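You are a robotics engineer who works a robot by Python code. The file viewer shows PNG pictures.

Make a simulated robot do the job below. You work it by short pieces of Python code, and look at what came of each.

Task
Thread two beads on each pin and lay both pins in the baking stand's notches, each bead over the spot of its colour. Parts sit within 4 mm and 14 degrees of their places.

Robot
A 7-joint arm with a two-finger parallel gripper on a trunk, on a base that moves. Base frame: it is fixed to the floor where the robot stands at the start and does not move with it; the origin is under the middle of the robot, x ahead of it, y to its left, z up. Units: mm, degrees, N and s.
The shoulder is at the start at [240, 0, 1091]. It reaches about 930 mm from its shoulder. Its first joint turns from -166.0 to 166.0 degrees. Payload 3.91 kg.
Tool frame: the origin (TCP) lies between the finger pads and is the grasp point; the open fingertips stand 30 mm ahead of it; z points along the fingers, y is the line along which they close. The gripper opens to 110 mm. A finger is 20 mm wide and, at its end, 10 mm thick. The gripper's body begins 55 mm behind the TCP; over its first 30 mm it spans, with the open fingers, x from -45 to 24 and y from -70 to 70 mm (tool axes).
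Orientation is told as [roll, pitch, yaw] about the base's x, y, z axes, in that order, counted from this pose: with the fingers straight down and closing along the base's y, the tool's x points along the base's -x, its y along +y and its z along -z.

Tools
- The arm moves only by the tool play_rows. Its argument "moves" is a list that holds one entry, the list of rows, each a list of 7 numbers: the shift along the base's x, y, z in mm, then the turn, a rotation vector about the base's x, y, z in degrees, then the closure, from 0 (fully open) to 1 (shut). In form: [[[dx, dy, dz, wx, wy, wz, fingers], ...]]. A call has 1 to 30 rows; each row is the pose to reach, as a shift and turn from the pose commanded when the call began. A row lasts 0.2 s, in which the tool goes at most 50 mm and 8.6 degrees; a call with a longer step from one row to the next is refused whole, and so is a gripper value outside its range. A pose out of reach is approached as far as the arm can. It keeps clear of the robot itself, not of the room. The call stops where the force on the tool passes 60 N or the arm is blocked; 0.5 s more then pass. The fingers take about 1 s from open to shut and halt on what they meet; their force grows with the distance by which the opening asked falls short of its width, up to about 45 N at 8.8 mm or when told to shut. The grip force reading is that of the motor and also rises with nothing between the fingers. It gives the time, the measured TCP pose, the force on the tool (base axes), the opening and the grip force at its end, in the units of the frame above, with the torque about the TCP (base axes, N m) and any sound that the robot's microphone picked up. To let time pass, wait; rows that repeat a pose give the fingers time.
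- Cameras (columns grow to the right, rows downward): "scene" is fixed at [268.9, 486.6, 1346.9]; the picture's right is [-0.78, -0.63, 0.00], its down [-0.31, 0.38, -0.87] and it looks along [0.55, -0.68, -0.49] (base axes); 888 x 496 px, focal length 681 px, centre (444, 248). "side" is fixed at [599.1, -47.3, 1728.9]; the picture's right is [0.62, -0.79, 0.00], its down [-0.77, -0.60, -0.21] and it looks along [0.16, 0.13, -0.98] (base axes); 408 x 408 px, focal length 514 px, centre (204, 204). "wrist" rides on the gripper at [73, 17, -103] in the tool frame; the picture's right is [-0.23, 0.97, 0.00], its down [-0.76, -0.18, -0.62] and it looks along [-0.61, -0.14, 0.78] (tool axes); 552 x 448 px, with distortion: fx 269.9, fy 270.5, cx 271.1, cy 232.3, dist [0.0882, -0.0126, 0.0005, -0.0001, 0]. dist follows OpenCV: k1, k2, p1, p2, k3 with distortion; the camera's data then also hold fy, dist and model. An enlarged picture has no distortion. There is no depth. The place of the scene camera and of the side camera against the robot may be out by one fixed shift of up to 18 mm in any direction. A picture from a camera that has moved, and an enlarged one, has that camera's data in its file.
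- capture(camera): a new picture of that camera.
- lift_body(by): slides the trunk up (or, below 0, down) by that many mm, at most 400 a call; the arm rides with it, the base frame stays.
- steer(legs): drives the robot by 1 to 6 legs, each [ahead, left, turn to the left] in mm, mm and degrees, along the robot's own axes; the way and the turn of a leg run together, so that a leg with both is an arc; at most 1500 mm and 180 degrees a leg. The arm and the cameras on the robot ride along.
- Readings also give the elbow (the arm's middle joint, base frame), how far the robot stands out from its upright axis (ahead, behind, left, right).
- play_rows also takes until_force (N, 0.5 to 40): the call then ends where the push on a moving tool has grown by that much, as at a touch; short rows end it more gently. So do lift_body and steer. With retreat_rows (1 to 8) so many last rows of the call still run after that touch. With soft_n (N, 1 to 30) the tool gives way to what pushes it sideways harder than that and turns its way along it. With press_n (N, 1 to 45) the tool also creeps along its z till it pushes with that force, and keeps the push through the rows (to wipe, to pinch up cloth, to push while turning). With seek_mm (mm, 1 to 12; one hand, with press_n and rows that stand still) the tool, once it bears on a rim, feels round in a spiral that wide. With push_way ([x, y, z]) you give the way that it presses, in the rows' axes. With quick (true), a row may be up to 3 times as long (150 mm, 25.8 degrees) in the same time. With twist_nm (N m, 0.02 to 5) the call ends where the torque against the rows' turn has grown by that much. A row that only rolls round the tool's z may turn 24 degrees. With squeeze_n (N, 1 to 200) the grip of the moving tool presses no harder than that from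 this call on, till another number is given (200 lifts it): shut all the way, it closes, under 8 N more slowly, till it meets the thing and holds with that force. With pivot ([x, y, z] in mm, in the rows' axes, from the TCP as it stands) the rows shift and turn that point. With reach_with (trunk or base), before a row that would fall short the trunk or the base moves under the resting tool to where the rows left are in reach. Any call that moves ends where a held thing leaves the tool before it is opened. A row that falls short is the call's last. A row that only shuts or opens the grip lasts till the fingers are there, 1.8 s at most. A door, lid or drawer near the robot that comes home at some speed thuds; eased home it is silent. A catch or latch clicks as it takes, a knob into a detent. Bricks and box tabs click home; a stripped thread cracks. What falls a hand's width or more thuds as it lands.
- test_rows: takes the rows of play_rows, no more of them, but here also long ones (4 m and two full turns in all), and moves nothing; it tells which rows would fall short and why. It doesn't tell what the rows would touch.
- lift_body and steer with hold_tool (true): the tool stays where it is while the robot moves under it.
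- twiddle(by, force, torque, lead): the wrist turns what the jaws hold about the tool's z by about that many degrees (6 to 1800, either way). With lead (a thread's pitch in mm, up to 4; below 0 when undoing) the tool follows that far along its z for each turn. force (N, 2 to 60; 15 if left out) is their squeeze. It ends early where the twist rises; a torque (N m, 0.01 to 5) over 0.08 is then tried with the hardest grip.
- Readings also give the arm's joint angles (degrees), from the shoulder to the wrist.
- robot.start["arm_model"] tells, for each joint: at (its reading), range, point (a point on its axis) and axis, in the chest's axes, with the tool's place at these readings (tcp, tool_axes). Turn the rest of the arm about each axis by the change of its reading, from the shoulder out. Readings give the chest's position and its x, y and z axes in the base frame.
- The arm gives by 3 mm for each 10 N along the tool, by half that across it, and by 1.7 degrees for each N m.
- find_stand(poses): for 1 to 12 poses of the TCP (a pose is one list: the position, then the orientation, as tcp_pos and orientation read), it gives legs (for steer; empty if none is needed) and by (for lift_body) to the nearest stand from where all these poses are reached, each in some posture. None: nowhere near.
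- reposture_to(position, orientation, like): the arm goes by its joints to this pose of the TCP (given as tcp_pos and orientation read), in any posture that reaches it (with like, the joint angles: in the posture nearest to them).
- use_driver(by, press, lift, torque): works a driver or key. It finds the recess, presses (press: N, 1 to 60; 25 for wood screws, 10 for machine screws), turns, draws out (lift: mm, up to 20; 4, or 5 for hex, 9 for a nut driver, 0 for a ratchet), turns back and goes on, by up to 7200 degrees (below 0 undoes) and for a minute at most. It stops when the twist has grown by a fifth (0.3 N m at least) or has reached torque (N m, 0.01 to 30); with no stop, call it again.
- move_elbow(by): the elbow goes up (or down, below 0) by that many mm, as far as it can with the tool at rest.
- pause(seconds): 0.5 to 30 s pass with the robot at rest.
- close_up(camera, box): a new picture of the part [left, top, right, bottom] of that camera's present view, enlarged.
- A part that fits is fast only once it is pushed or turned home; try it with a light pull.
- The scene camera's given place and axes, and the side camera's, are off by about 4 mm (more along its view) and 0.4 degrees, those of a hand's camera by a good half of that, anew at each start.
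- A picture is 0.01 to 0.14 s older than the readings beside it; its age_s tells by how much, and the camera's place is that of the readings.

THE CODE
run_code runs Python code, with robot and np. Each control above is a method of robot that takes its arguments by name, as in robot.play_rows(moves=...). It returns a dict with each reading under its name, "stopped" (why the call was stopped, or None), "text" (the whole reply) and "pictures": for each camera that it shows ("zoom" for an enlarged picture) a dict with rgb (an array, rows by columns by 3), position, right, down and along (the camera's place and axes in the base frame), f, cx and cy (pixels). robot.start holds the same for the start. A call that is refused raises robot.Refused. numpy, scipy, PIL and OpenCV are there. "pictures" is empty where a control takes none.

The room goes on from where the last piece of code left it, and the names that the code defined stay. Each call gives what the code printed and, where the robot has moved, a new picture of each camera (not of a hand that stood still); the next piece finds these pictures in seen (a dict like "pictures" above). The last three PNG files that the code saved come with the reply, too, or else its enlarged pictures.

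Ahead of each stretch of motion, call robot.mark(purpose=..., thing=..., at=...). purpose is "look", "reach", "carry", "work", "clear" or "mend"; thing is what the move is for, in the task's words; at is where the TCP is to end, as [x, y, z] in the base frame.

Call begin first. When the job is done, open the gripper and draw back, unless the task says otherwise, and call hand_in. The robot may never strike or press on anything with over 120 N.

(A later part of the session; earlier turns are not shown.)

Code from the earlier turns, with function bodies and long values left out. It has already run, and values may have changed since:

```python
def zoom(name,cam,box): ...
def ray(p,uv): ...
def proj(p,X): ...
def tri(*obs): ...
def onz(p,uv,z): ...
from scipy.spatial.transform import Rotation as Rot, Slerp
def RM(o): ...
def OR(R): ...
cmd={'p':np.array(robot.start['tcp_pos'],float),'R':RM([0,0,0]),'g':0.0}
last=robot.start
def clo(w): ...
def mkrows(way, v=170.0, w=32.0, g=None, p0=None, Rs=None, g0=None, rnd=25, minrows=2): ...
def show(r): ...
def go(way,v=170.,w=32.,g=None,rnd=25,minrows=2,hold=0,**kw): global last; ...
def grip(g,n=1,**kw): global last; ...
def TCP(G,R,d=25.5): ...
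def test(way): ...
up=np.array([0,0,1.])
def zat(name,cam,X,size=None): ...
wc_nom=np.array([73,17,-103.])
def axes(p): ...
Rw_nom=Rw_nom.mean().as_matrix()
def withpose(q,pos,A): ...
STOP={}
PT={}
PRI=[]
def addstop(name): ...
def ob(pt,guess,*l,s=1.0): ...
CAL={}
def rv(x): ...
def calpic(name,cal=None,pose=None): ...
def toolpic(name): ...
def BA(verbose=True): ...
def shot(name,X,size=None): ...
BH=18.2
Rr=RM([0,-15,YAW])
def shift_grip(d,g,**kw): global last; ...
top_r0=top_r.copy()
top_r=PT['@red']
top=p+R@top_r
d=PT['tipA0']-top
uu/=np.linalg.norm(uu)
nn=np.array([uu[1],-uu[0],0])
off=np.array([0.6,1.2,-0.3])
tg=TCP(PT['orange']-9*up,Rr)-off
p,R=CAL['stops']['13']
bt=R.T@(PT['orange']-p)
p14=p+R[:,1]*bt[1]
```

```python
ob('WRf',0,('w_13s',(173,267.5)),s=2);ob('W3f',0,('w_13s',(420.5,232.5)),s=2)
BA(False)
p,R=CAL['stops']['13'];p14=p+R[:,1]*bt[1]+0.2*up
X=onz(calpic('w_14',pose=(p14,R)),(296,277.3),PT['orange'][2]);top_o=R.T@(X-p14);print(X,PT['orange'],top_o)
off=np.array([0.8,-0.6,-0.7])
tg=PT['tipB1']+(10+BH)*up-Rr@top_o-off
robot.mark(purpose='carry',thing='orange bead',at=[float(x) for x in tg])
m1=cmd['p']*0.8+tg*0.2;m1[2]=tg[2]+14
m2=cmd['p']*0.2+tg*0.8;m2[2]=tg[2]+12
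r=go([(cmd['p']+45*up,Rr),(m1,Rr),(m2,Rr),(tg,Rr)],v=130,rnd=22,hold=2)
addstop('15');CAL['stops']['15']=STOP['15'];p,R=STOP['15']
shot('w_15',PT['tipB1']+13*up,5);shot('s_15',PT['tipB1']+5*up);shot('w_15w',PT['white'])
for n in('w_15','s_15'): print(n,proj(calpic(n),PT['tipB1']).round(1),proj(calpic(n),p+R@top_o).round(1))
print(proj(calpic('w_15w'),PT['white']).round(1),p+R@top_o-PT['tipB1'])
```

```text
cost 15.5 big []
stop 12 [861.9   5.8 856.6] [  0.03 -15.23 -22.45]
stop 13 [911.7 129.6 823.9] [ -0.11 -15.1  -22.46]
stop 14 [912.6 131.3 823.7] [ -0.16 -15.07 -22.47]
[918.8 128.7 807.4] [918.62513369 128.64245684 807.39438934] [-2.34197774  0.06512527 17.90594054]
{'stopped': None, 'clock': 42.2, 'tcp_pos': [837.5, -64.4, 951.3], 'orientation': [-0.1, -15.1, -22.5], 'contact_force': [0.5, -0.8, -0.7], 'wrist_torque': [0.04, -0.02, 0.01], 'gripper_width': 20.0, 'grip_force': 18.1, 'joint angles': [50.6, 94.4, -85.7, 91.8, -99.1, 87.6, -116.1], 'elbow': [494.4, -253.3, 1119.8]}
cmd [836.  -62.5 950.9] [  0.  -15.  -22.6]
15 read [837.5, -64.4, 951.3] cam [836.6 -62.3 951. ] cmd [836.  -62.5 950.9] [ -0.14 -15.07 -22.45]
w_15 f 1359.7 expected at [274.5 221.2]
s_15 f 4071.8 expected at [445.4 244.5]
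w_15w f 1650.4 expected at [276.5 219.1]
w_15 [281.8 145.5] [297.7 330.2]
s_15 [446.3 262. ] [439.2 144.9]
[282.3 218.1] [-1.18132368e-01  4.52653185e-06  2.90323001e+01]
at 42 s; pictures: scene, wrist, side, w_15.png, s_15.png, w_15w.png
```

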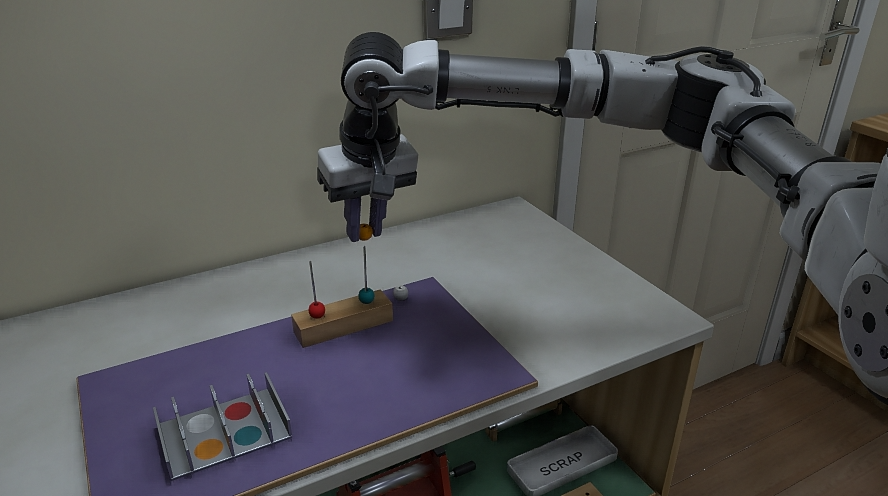

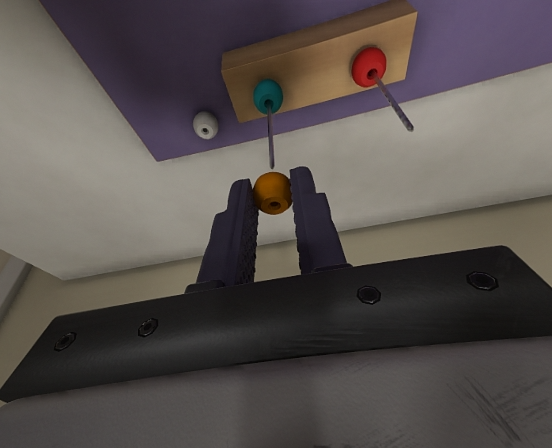

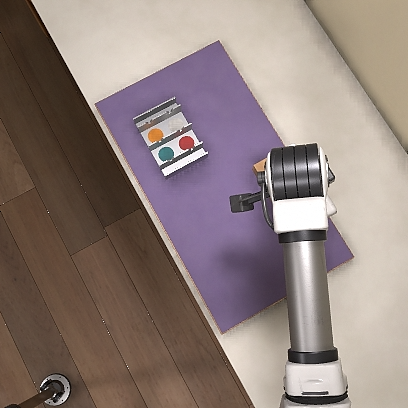

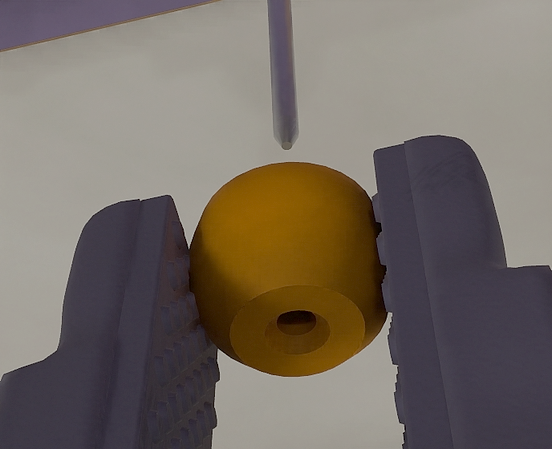

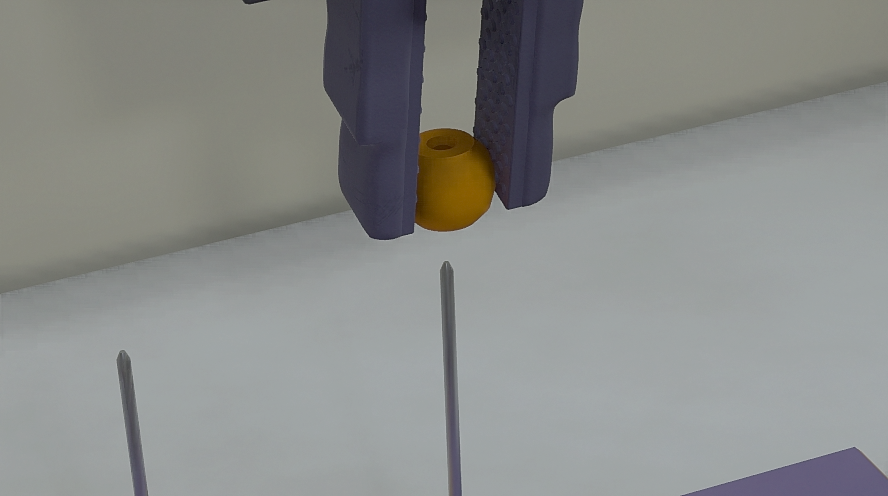

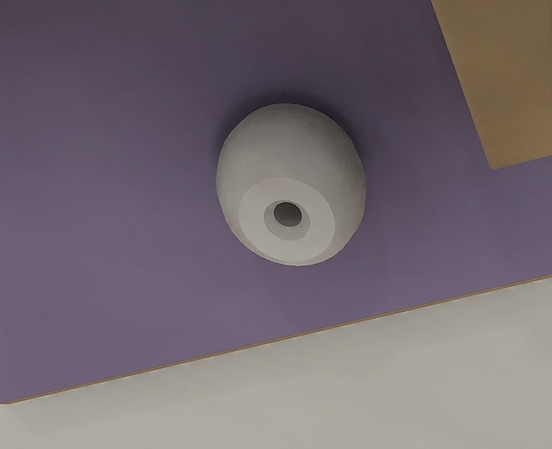

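```python
ob('tipB1',0,('w_15',(287,146.3)));ob('white',0,('w_15w',(287,220)))
ob('@or',top_o,('w_15',(297.3,330.3)),('s_15',(441.7,143)))
top_o0=top_o.copy();PRI.append(lambda P:[(P['@or']-top_o0)@(Rr.T@up)/0.4])
BA(False)
p,R=CAL['stops']['15'];top_o=PT['@or']
top=p+R@top_o;d=PT['tipB1']-top;print(top_o,top,d)
assert np.abs(d[:2]).max()<2.5
tg=cmd['p']+(PT['holeB']+(2*BH+1.5)*up-top)+[0,-0.6,0]
robot.mark(purpose='work',thing='orange bead down the pin',at=[float(x) for x in tg])
r=go([(cmd['p']+[d[0],d[1],-5],Rr),(cmd['p']+d,Rr),(tg,Rr)],v=22,rnd=2,hold=1,until_force=6)
addstop('16')
shot('w_16',PT['holeB']+30*up,4);shot('s_16',PT['holeB']+35*up)
```

```text
cost 16.8 big []
stop 13 [911.7 129.7 823.8] [ -0.11 -15.1  -22.46]
stop 14 [912.6 131.3 823.7] [ -0.16 -15.07 -22.47]
stop 15 [836.3 -63.3 951.3] [ -0.14 -15.04 -22.46]
[-2.25497608e+00  1.50595580e-02  1.77426198e+01] [842.5570865  -65.89740768 934.729947  ] [  0.87828532   0.22538012 -29.48955907]
{'stopped': None, 'clock': 46.6, 'tcp_pos': [837.1, -60.0, 873.2], 'orientation': [-0.1, -15.1, -22.5], 'contact_force': [0.3, -0.7, 0.1], 'wrist_torque': [-0.01, 0.0, 0.01], 'gripper_width': 20.0, 'grip_force': 17.8, 'joint angles': [50.2, 89.2, -92.0, 92.2, -104.7, 81.8, -114.2], 'elbow': [498.1, -252.9, 1084.4]}
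cmd [836.4 -59.6 873.2] [  0.  -15.  -22.6]
16 read [837.1, -60.0, 873.2] cam [837.3 -58.4 874.1] cmd [836.4 -59.6 873.2] [ -0.16 -15.08 -22.45]
w_16 f 1086.3 expected at [277.6 222.2]
s_16 f 4071.8 expected at [444.4 246.4]
at 47 s; pictures: scene, wrist, side, w_16.png, s_16.png
```

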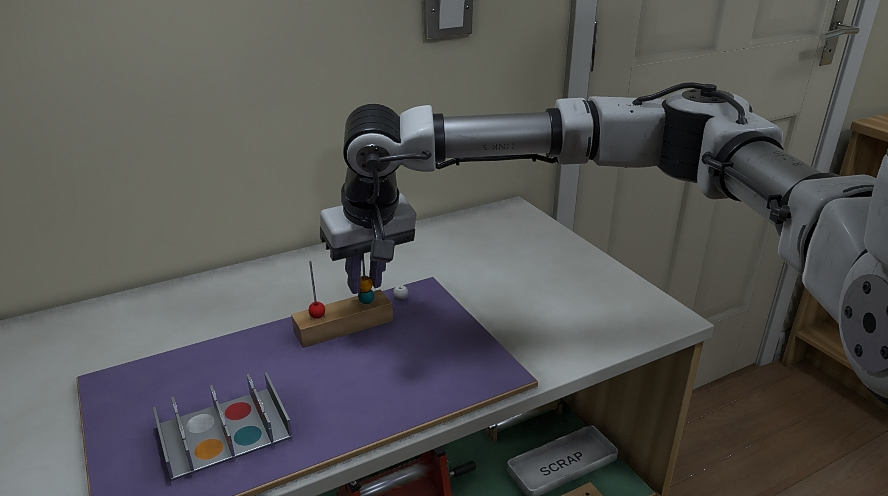

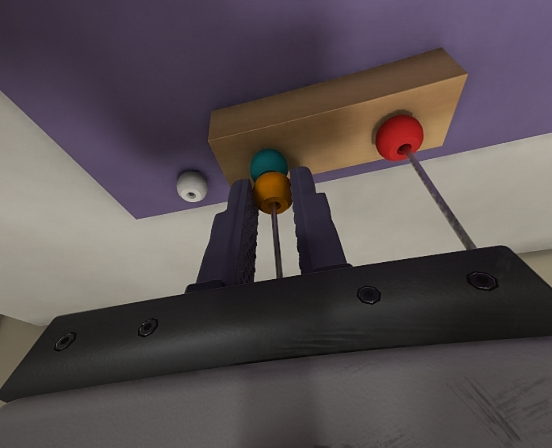

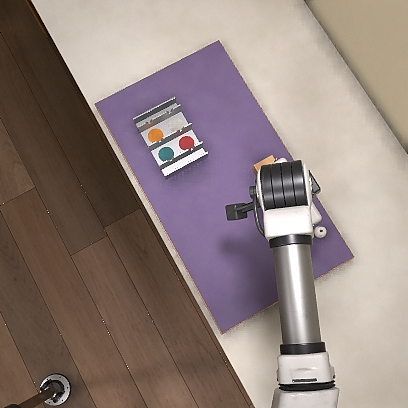

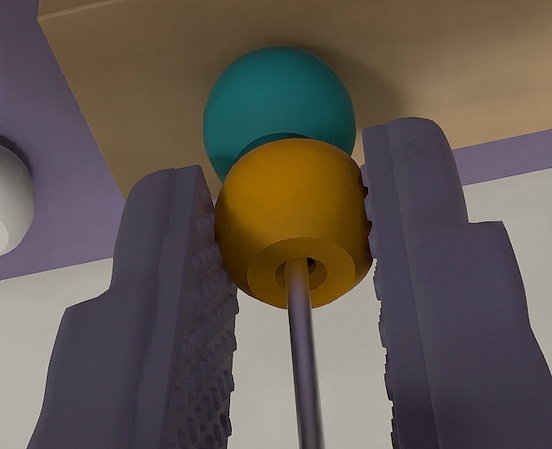

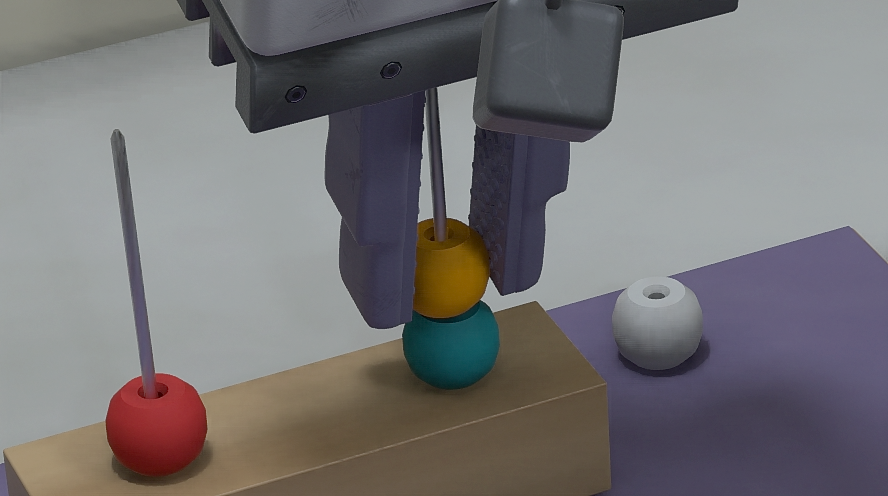

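```python
def boxd(P,lo,hi):
    q=np.maximum(np.array(lo)-P,P-np.array(hi));return np.linalg.norm(np.maximum(q,0),axis=1)+np.minimum(q.max(1),0)
def clear(p,R,w,pts):
    P=(pts-p)@R
    d={'body':min(boxd(P,[-45,-70,-85],[24,70,-55]).min(),boxd(P,[-50,-72,-150],[32,72,-85]).min())}
    Q=P.copy();Q[:,1]=abs(Q[:,1])
    d['fing']=min(boxd(Q,[-10,w/2,5],[10,w/2+11,30]).min(),boxd(Q,[-10,w/2,-40],[10,w/2+17,5]).min(),boxd(Q,[-13,w/2-1,-55],[13,w/2+24,-40]).min())
    d['cam']=(np.linalg.norm(P-[81,19,-114],axis=1)-28).min()
    return {k:round(float(v),1) for k,v in d.items()}
def line(a,b,n=30): return np.linspace(a,b,n)
def ball(c,r=11.2):
    v=np.random.RandomState(0).randn(150,3);return c+r*v/np.linalg.norm(v,axis=1)[:,None]
blockpts=np.vstack([line(PT['k1']+(PT['k2']-PT['k1'])*t,PT['k3']+(PT['k4']-PT['k3'])*t,60) for t in np.linspace(0,1,15)])
def pinpts(k,nb=2): return np.vstack([line(PT['hole'+k],PT['hole'+k]+86.5*up)]+[ball(PT['hole'+k]+(9.1+18.2*i)*up) for i in range(nb)])
pts=np.vstack([blockpts,pinpts('A',1),pinpts('B')])
for yaw in (-30,-40,-45,-50,-60):
    for pit in (0,5,10):
        R=RM([0,pit,yaw]);cs=[clear(TCP(PT['white']+(h-9)*up,R,24),R,40,pts) for h in range(0,130,10)]
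        print(yaw,pit,{k:min(c[k] for c in cs) for k in cs[0]})
def pathclear(rows,pts):
    cs=[]
    prev=np.array([0]*6+[cmd['g']])
    for r_ in np.array(rows):
        for t in (0.5,1):
            x=prev+(r_-prev)*t
            cs.append(clear(cmd['p']+x[:3],rv(x[3:6])@cmd['R'],110*(1-x[6]),pts))
        prev=r_
    return {k:(min(c[k] for c in cs),int(np.argmin([c[k] for c in cs])//2)) for k in cs[0]}
```

```text
-30 0 {'body': 3.3, 'fing': 1.7, 'cam': 40.9}
-30 5 {'body': 13.1, 'fing': 2.6, 'cam': 36.8}
-30 10 {'body': 22.9, 'fing': 2.6, 'cam': 34.7}
-40 0 {'body': 12.8, 'fing': 7.2, 'cam': 30.4}
-40 5 {'body': 22.7, 'fing': 7.2, 'cam': 27.8}
-40 10 {'body': 32.6, 'fing': 7.1, 'cam': 27.6}
-45 0 {'body': 17.3, 'fing': 9.8, 'cam': 25.3}
-45 5 {'body': 27.1, 'fing': 9.8, 'cam': 23.5}
-45 10 {'body': 37.0, 'fing': 9.7, 'cam': 24.5}
-50 0 {'body': 21.3, 'fing': 12.3, 'cam': 20.5}
-50 5 {'body': 31.1, 'fing': 12.2, 'cam': 19.6}
-50 10 {'body': 41.0, 'fing': 12.1, 'cam': 21.7}
-60 0 {'body': 28.2, 'fing': 16.6, 'cam': 12.2}
-60 5 {'body': 38.0, 'fing': 16.6, 'cam': 13.2}
-60 10 {'body': 47.9, 'fing': 16.4, 'cam': 17.6}
at 47 s; pictures: none, as the robot has not moved
```

```python
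robot.mark(purpose='clear',thing='orange bead',at=[float(x) for x in cmd['p']])
grip(clo(42))
Rw=RM([0,0,-50])
off=np.array([0.5,-0.3,0.3])
tg=TCP(PT['white']-9*up,Rw,24)-off
a=cmd['p']+82*up;b=tg.copy();b[2]=a[2]
way=[(a,Rr),(b,RM([0,-3,-44])),(tg+80*up,Rw),(tg,Rw)]
c=pathclear(mkrows(way,v=120,rnd=14),pts);print(c)
assert min(v[0] for v in c.values())>8
robot.mark(purpose='reach',thing='white bead',at=[float(x) for x in tg])
r=go(way,v=120,rnd=14,hold=1)
addstop('17');CAL['stops']['17']=STOP['17']
shot('w_17',PT['white']-5*up,4);print(proj(calpic('w_17'),PT['white']).round(1))
shot('s_17',(PT['tipA0']+PT['tipB0'])/2-35*up);print(proj(calpic('s_17'),PT['tipA1']).round(1))
```

```text
{'stopped': None, 'clock': 47.6, 'tcp_pos': [837.1, -60.1, 873.1], 'orientation': [-0.1, -15.1, -22.5], 'contact_force': [0.2, 1.0, 1.0], 'wrist_torque': [0.0, 0.0, -0.01], 'gripper_width': 42.4, 'grip_force': 0.0, 'joint angles': [50.2, 89.2, -92.0, 92.2, -104.7, 81.8, -114.2], 'elbow': [498.1, -252.9, 1084.4]}
{'body': (20.7, 14), 'fing': (9.9, 0), 'cam': (20.8, 14)}
{'stopped': None, 'clock': 51.1, 'tcp_pos': [839.1, -130.8, 821.1], 'orientation': [0.1, 0.0, -49.8], 'contact_force': [-0.8, 0.0, 1.0], 'wrist_torque': [-0.04, -0.01, -0.03], 'gripper_width': 42.4, 'grip_force': 0.1, 'joint angles': [49.7, 83.8, -91.7, 74.2, -95.4, 86.6, -105.4], 'elbow': [495.7, -250.5, 1051.8]}
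cmd [ 842.6 -131.5  821.9] [  0.   0. -50.]
17 read [839.1, -130.8, 821.1] cam [ 839.4 -130.   821.1] cmd [ 842.6 -131.5  821.9] [  0.05   0.05 -49.82]
w_17 f 1087.0 expected at [276.7 221.6]
[281.1 240.9]
s_17 f 4071.8 expected at [444.7 247.2]
[271.8 148.2]
at 51 s; pictures: scene, wrist, side, w_17.png, s_17.png
```

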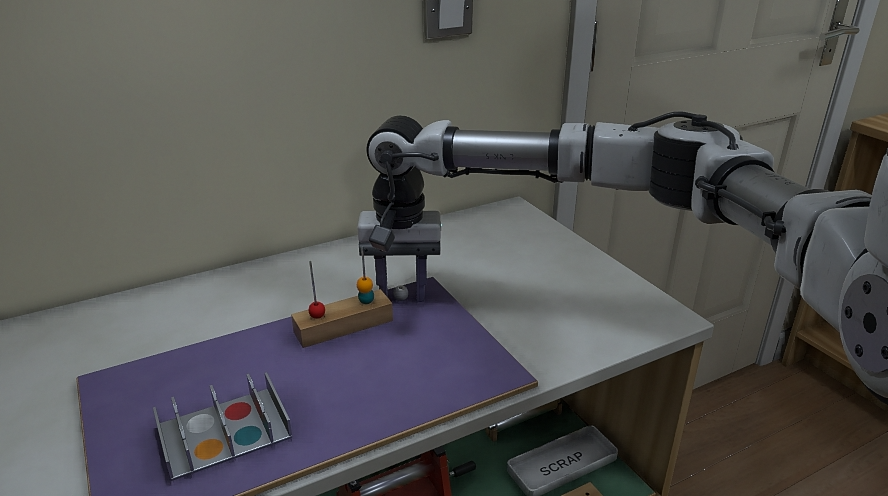

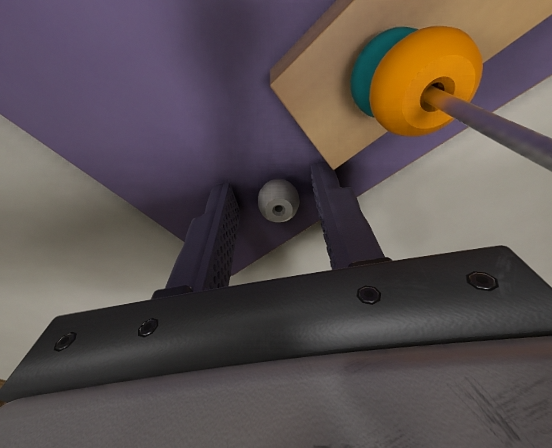

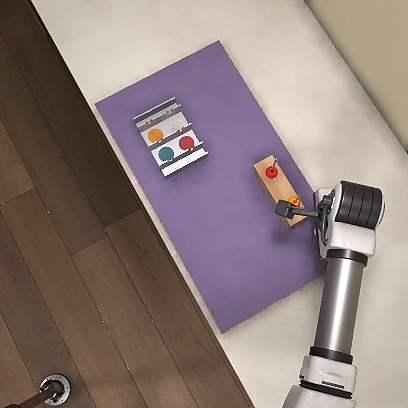

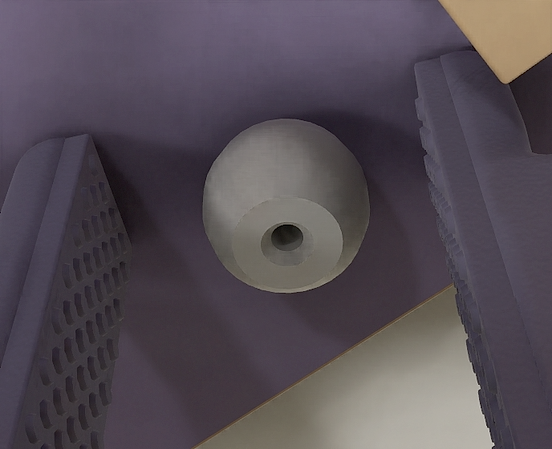

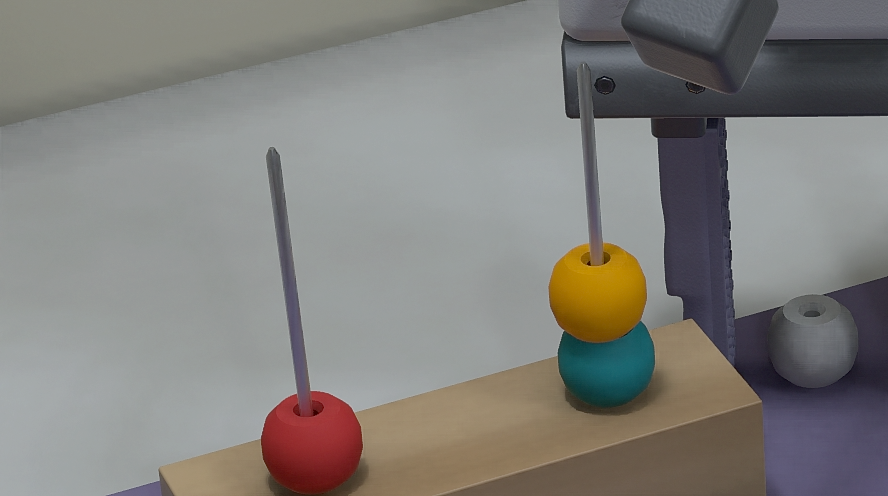

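```python
def addstop(name):
    q=robot.capture(camera='wrist')['pictures']['wrist']
    Rc=axes(q)@Rw_nom.T
    R=Rot.from_matrix([RM(last['orientation']),Rc]).mean().as_matrix()
    pc=q['position']-R@wc_nom
    STOP[name]=((2*np.array(last['tcp_pos'])+pc)/3,R);CAL['stops'][name]=STOP[name]
    print(name,'read',last['tcp_pos'],'cam',pc.round(1),'cmd',cmd['p'].round(1),OR(R))
def rebase(name):
    cmd['p']=CAL['stops'][name][0].copy();cmd['R']=CAL['stops'][name][1].copy()
addstop('17')
ob('white',0,('w_17',(286.7,244.3)));ob('k4',0,('w_17',(507,84)),s=2)
BA(False);rebase('17')
p,R=CAL['stops']['17'];bt=R.T@(PT['white']-p);print(bt)
shift_grip(R[:,1]*bt[1]+R[:,0]*bt[0]*0.6,1.0,squeeze_n=18)
addstop('18')
shot('w_18',PT['white']-5*up)
print(proj(calpic('w_18',pose=(cmd['p'],R)),PT['white']).round(1))
```

```text
17 read [839.1, -130.8, 821.1] cam [ 839.4 -130.   821.1] cmd [ 842.6 -131.5  821.9] [  0.05   0.05 -49.82]
cost 17.5 big []
stop 15 [836.2 -63.3 951.3] [ -0.15 -15.04 -22.47]
stop 16 [836.9 -59.4 873.5] [ -0.16 -15.08 -22.45]
stop 17 [ 839.4 -130.7  821.2] [  0.05   0.05 -49.81]
[-3.09308441  2.08757285 13.84352792]
{'stopped': None, 'clock': 52.8, 'tcp_pos': [843.1, -132.3, 820.7], 'orientation': [0.0, 0.1, -49.8], 'contact_force': [0.1, -0.1, 0.0], 'wrist_torque': [-0.01, -0.02, 0.01], 'gripper_width': 20.6, 'grip_force': 17.5, 'joint angles': [49.0, 83.9, -91.7, 73.0, -95.3, 86.6, -105.9], 'elbow': [499.4, -247.4, 1051.7]}
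18 read [843.1, -132.3, 820.7] cam [ 844.2 -129.1  821.2] cmd [ 842.2 -130.8  821.2] [-1.000e-02  1.300e-01 -4.977e+01]
w_18 f 1623.5 expected at [275.1 220.2]
[316.8 257. ]
at 53 s; pictures: scene, wrist, side, w_18.png
```

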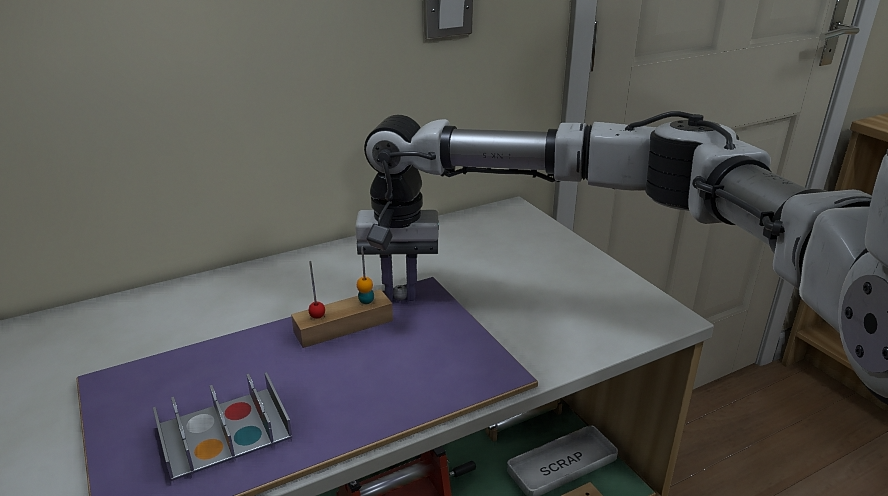

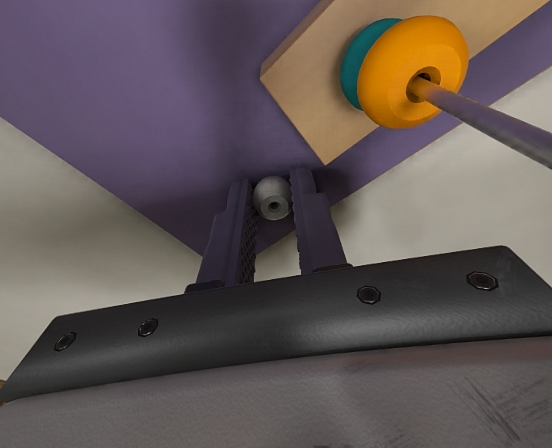

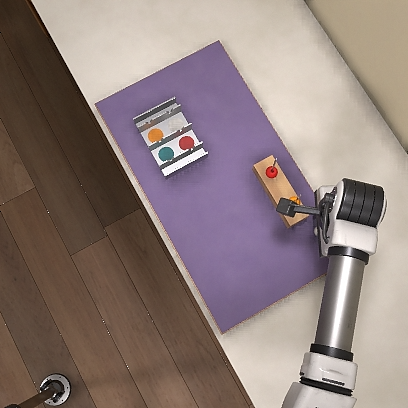

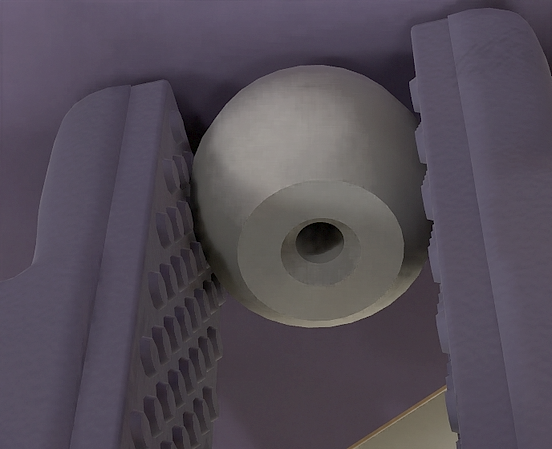

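```python
p=cmd['p'];R=cmd['R']
X=onz(calpic('w_18',pose=(p,R)),(320,252),PT['white'][2]);top_w=R.T@(X-p);print(X,PT['white'],top_w)
Rw2=RM([0,0,-72])
tg=PT['tipA1']+(14+BH)*up-Rw2@top_w
a=cmd['p'].copy();a[2]=tg[2]+10
m=a*0.2+tg*0.8;m[2]=tg[2]+10
way=[(a,cmd['R']),(m,Rw2),(tg,Rw2)]
c=pathclear(mkrows(way,v=120,rnd=20),pts);print(c)
assert min(v[0] for v in c.values())>8
robot.mark(purpose='carry',thing='white bead',at=[float(x) for x in tg])
r=go(way,v=120,rnd=20,hold=2)
addstop('19');p,R=STOP['19']
shot('w_19',PT['tipA1']+13*up,5);shot('s_19',PT['tipA1']+5*up);shot('w_19k',PT['k2'])
for n in('w_19','s_19'): print(n,proj(calpic(n),PT['tipA1']).round(1),proj(calpic(n),p+R@top_w).round(1))
print(proj(calpic('w_19k'),PT['k2']).round(1),p+R@top_w-PT['tipA1'])
```

```text
[ 843.  -131.1  807.3] [ 842.975646   -131.69362076  807.31420495] [-0.79946942  0.40164622 13.85846749]
{'body': (20.3, 0), 'fing': (14.8, 0), 'cam': (23.4, 0)}
{'stopped': None, 'clock': 56.1, 'tcp_pos': [871.5, 5.9, 952.9], 'orientation': [-0.3, 0.0, -71.9], 'contact_force': [0.9, -0.1, -0.3], 'wrist_torque': [0.02, -0.01, -0.01], 'gripper_width': 20.5, 'grip_force': 16.5, 'joint angles': [33.6, 93.9, -85.0, 68.2, -88.2, 96.2, -73.2], 'elbow': [557.1, -171.0, 1118.4]}
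cmd [868.1   6.1 951.3] [  0.   0. -72.]
19 read [871.5, 5.9, 952.9] cam [872.8   6.8 952. ] cmd [868.1   6.1 951.3] [-2.10e-01 -1.00e-02 -7.19e+01]
w_19 f 1359.7 expected at [278.8 221.7]
s_19 f 4071.8 expected at [444.4 244.1]
w_19k f 1643.2 expected at [276.6 219.6]
w_19 [299.1 167.9] [333.  324.1]
s_19 [445.2 261.8] [417.5 117.3]
[295.  215.5] [ 3.81361796  0.07948702 33.44217698]
at 56 s; pictures: scene, wrist, side, w_19.png, s_19.png, w_19k.png
```

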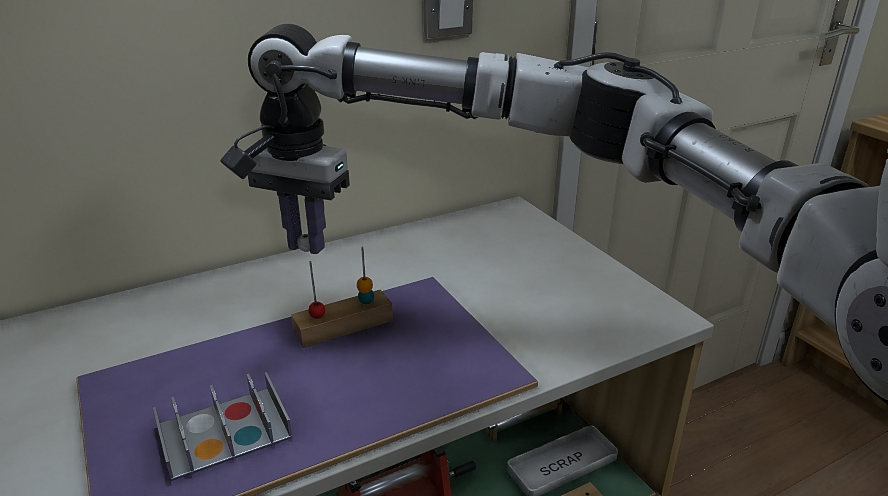

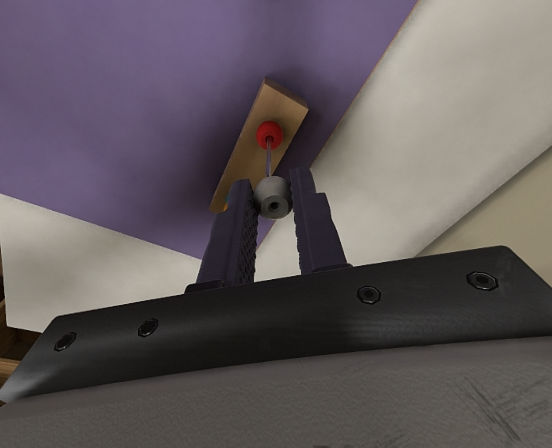

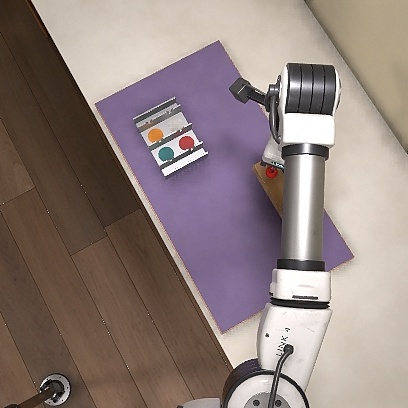

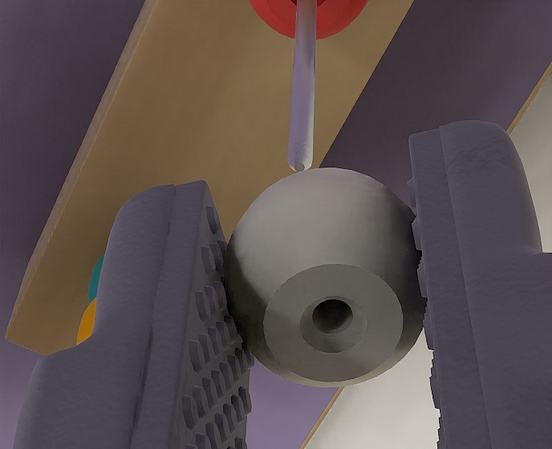

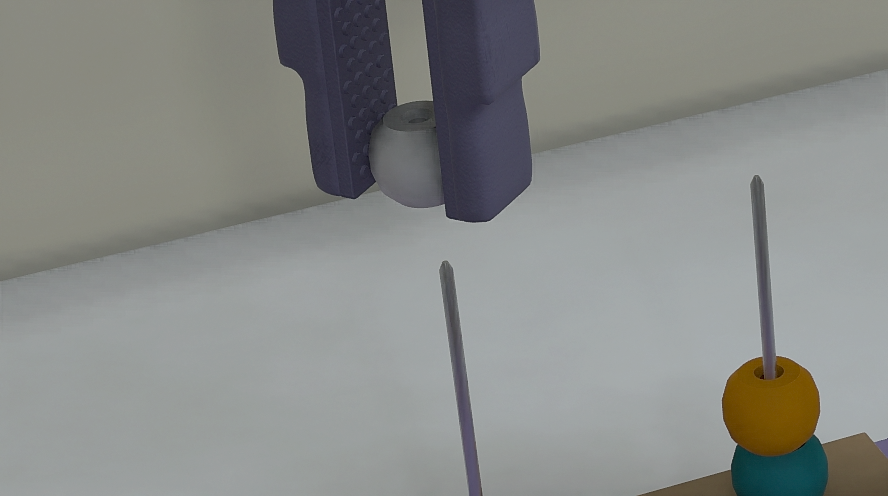

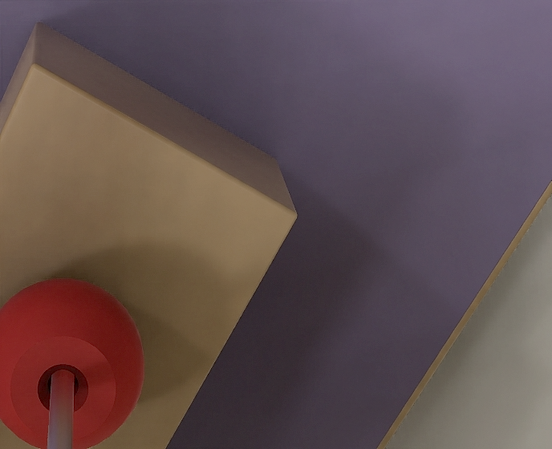

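```python
ob('tipA1',0,('w_19',(299.7,167.5)));ob('k2',0,('w_19k',(297,214.5)),s=2);ob('k1',0,('w_19k',(34,65)),s=2)
ob('@wh',top_w,('w_19',(333.3,324.3)),('s_19',(416.5,115.5)))
top_w0=top_w.copy();PRI.append(lambda P:[(P['@wh']-top_w0)[2]/0.4])
BA(False)
p,R=CAL['stops']['19'];top_w=PT['@wh']
top=p+R@top_w;d=PT['tipA1']-top;print(top_w,top,d)
robot.mark(purpose='carry',thing='white bead',at=[float(x) for x in p+d+(BH+3)*up])
r=go([(cmd['p']+d+(BH+3)*up,Rw2)],v=25,hold=1)
addstop('20');p,R=STOP['20']
shot('s_20',PT['tipA1']+5*up);shot('w_20',PT['tipA1']-10*up,4);shot('w_20k',PT['k2']*0.7+PT['k1']*0.3)
print(proj(calpic('s_20'),p+R@top_w).round(1),p+R@top_w-PT['tipA1'])
print(proj(calpic('w_20k'),PT['k2']).round(1),proj(calpic('w_20k'),PT['k1']).round(1))
```

```text
cost 18.1 big []
stop 17 [ 839.4 -130.7  821.2] [  0.05   0.05 -49.81]
stop 18 [ 843.5 -131.2  820.9] [-1.000e-02  1.300e-01 -4.977e+01]
stop 19 [871.9   6.2 952.8] [-2.30e-01 -1.00e-02 -7.19e+01]
[-0.68834694  0.45907748 13.68902804] [872.5180892    5.68379128 939.08681301] [ -3.77064223  -0.29559912 -33.92034985]
{'stopped': None, 'clock': 57.4, 'tcp_pos': [867.3, 4.2, 940.9], 'orientation': [-0.3, 0.0, -71.8], 'contact_force': [0.1, 0.1, -0.2], 'wrist_torque': [-0.01, 0.0, 0.01], 'gripper_width': 20.5, 'grip_force': 16.5, 'joint angles': [34.4, 92.9, -85.7, 69.7, -88.7, 95.2, -72.6], 'elbow': [555.5, -172.7, 1112.4]}
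cmd [864.3   5.8 938.6] [  0.   0. -72.]
20 read [867.3, 4.2, 940.9] cam [868.9   5.9 941. ] cmd [864.3   5.8 938.6] [ -0.24   0.   -71.85]
s_20 f 4071.8 expected at [444.6 244.4]
w_20 f 1085.7 expected at [275.8 222.5]
w_20k f 1641.8 expected at [276.4 217.6]
[440.5 169. ] [-0.32650865 -1.14628087 22.06487831]
[376.4 254.6] [102.6  98.5]
at 57 s; pictures: scene, wrist, side, s_20.png, w_20.png, w_20k.png
```

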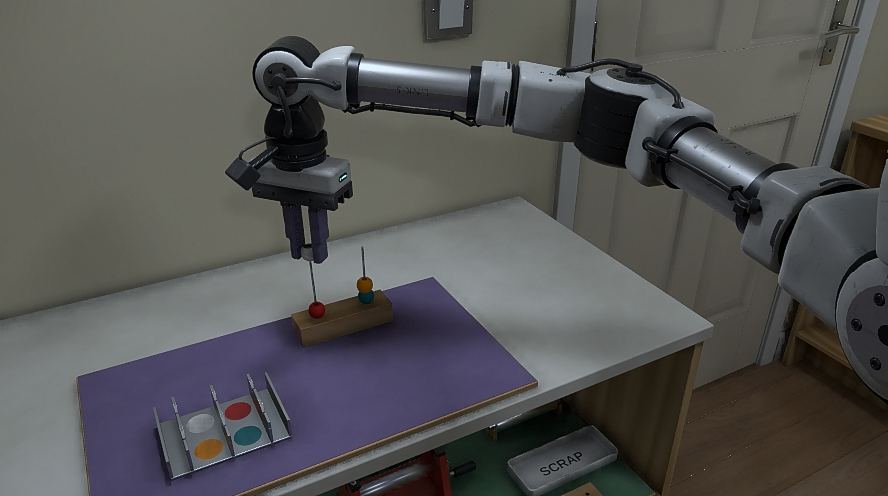

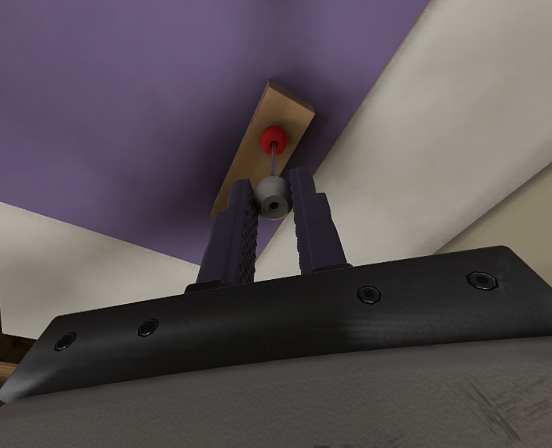

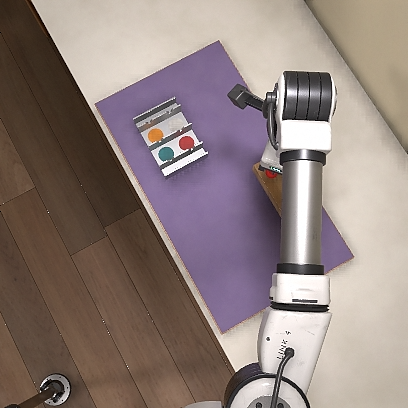

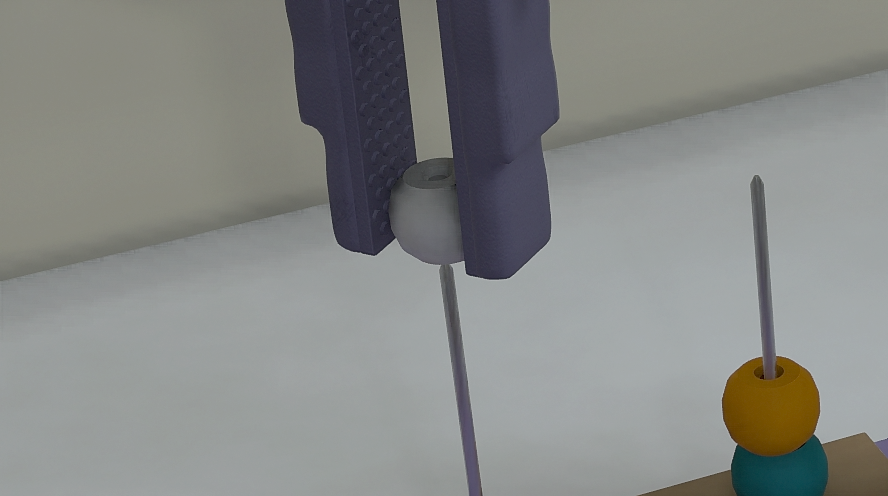

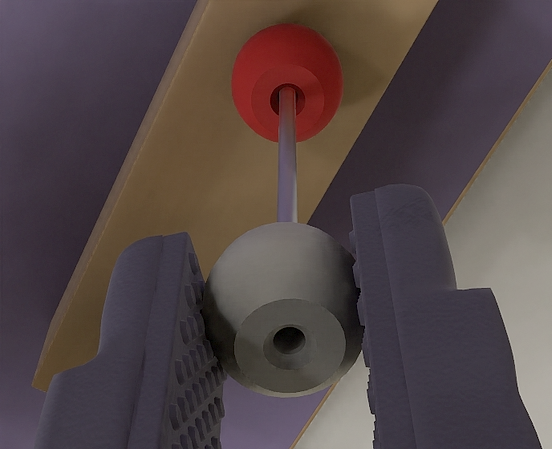

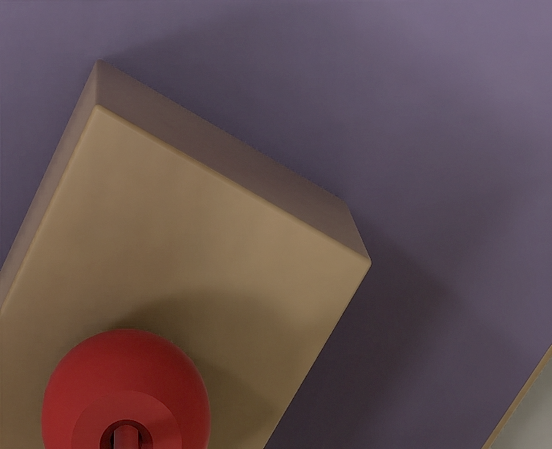

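```python
ob('k2',0,('w_20k',(371,263)),s=2);ob('k1',0,('w_20k',(97,105)),s=2);ob('@wh',0,('s_20',(436.3,173.5)))
BA(False)
p,R=CAL['stops']['20'];top=p+R@PT['@wh'];d=PT['tipA1']-top;print(d)
assert np.abs(d[:2]).max()<1.5
tg=cmd['p']+(PT['holeA']+(2*BH+1.5)*up-top)+[0,0.3,0]
robot.mark(purpose='work',thing='white bead down the pin',at=[float(x) for x in tg+p-cmd['p']])
r=go([(cmd['p']+d,Rw2),(tg,Rw2)],v=22,rnd=2,hold=1,until_force=6)
addstop('21')
shot('w_21',PT['holeA']+30*up,4);shot('s_21',PT['holeA']+40*up)
```

```text
cost 20.8 big []
stop 18 [ 843.5 -131.2  820.9] [-1.000e-02  1.300e-01 -4.977e+01]
stop 19 [871.8   6.1 952.9] [-2.40e-01 -1.00e-02 -7.19e+01]
stop 20 [868.2   5.4 940.3] [-2.200e-01  1.000e-02 -7.184e+01]
[ -0.20222048   0.45097493 -21.24811197]
{'stopped': None, 'clock': 61.4, 'tcp_pos': [869.6, 3.4, 869.9], 'orientation': [-0.3, 0.0, -71.8], 'contact_force': [1.0, -0.8, -0.2], 'wrist_torque': [0.03, 0.0, -0.04], 'gripper_width': 20.5, 'grip_force': 16.5, 'joint angles': [34.7, 87.8, -89.6, 70.1, -92.1, 89.8, -72.7], 'elbow': [555.4, -177.0, 1077.8]}
cmd [865.2   3.5 869.1] [  0.   0. -72.]
21 read [869.6, 3.4, 869.9] cam [869.7   4.5 868.8] cmd [865.2   3.5 869.1] [-2.600e-01  2.000e-02 -7.185e+01]
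w_21 f 1087.0 expected at [275.7 223.1]
s_21 f 4071.8 expected at [444.9 247.6]
at 61 s; pictures: scene, wrist, side, w_21.png, s_21.png
```

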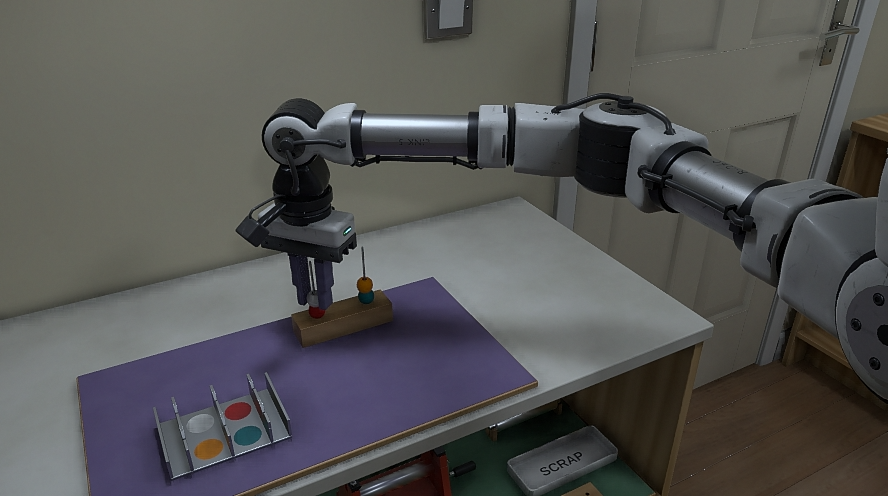

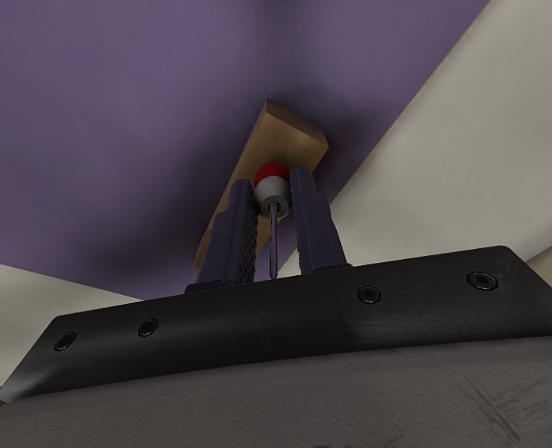

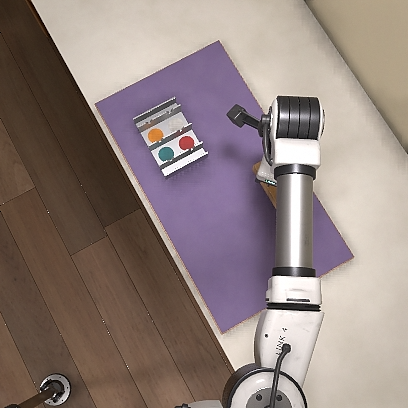

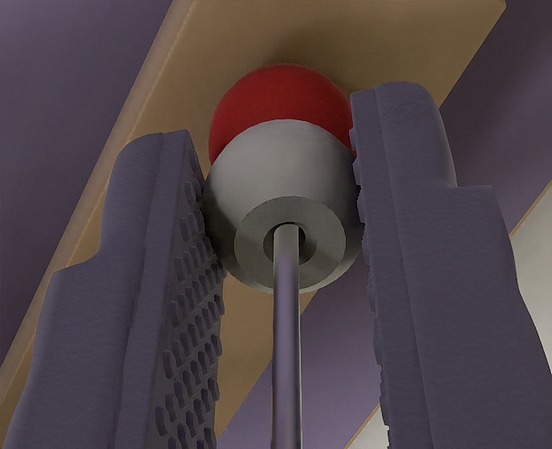

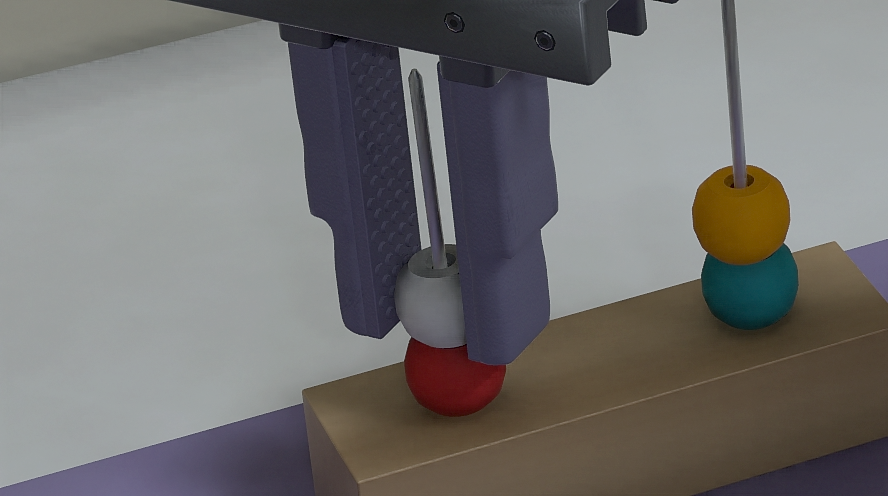

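```python
rebase('21')
def Rpin(beta,psi): return RM([0,90-beta,psi-180])   # beta: pin's lean from upright toward azimuth psi
ptsB=np.vstack([blockpts,pinpts('B')]);ptsAB=np.vstack([ptsB,pinpts('A')])
PSI0=25.;PSI1=np.degrees(np.arctan2(uu[1],uu[0]));print(PSI1)
Rg=Rpin(0,PSI0)
tip=PT['holeA']+[-0.3,1,86]
tip_t=np.array([11.,0,26])
pg=tip-Rg@tip_t
sl=Slerp([0,1],Rot.from_matrix([cmd['R'],Rg]))
G0=cmd['p']+cmd['R']@[0,0,26];Gg=pg+Rg@[0,0,26]
way=[(cmd['p']+40*up,cmd['R'])]
for t,h in((0.15,27),(0.4,30),(0.65,30),(0.85,24),(1,10),(1,0)):
    R=sl(t).as_matrix();way.append((TCP(Gg+h*up,R,26),R))
g0=cmd['g'];cmd['g']=clo(32)
rows=mkrows(way,v=90,w=36,rnd=8,g=clo(20));print(len(rows),pathclear(rows,ptsAB),pathclear(rows,ptsB))
cmd['g']=g0
def hc(b): return np.interp(b,[0,10,20,30,38,50,60,90],[9.1,10.2,10.95,11.4,11.5,11.3,11.2,11.1])
def tiltway(hole,tip_t,ax_t,b0,b1,psi0,psi1,qtab,step=5.,c0=None):
    # poses that keep the lower bead rolling on the block; ax_t: pin's axis (toward its top) in the tool
    lean=np.degrees(np.arctan2(ax_t[2],ax_t[0]))
    c=np.array(hole,float) if c0 is None else np.array(c0,float);out=[];bp=b0
    for b in np.linspace(b0,b1,int(round(abs(b1-b0)/step))+1)[1:]:
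        psi=np.interp(b,[5,60],[psi0,psi1]);a=np.array([np.cos(np.radians(psi)),np.sin(np.radians(psi)),0])
        c=c+a*hc(b)*np.radians(b-bp)*0.9;bp=b;c[2]=hole[2]+hc(b)
        R=Rpin(b-lean,psi);q=np.interp(b,*qtab)
        out.append((c-R@(tip_t-q*ax_t),R))
    return out,c
QT=([0,30,45,60,68,90],[107.9,107.9,104,99.5,97,97])
tw,c=tiltway(PT['holeA'],tip_t,np.array([1.,0,0]),0,75,PSI0,PSI1,QT);print(c-PT['holeA'])
for p,R in tw[::2]: print(p.round(0),clear(p,R,1,ptsB))
SC=np.mean([PT[k] for k in PT if k[0]=='W'],0);print(SC)
Rl=Rpin(90,PSI1)
test(way+[(pg+31*up,Rg)]+tw+[(tw[-1][0]+20*up,Rl),(np.r_[(SC+22*nn+80*uu)[:2],860],Rl),(np.r_[(SC-22*nn+80*uu)[:2],860],Rl)])
```

```text
67.48084645663643
21 {'body': (18.2, 20), 'fing': (4.2, 0), 'cam': (88.0, 20)} {'body': (18.2, 20), 'fing': (14.1, 17), 'cam': (88.0, 20)}
[ 7.92633292  9.78582127 11.15      ]
[855.  -5. 928.] {'body': 22.0, 'fing': 26.7, 'cam': 108.3}
[872.   3. 930.] {'body': 3.4, 'fing': 30.3, 'cam': 109.0}
[886.  16. 929.] {'body': 11.8, 'fing': 45.7, 'cam': 118.4}
[897.  31. 924.] {'body': 27.0, 'fing': 65.9, 'cam': 133.0}
[902.  47. 915.] {'body': 43.9, 'fing': 76.3, 'cam': 149.9}
[902.  62. 903.] {'body': 61.5, 'fing': 70.8, 'cam': 168.0}
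[903.  73. 891.] {'body': 78.5, 'fing': 65.8, 'cam': 185.6}
[907.  83. 878.] {'body': 97.4, 'fing': 63.1, 'cam': 190.1}
[813.66104555 193.19066269 820.70909177]
every row is in reach
at 61 s; pictures: scene, wrist, side
```

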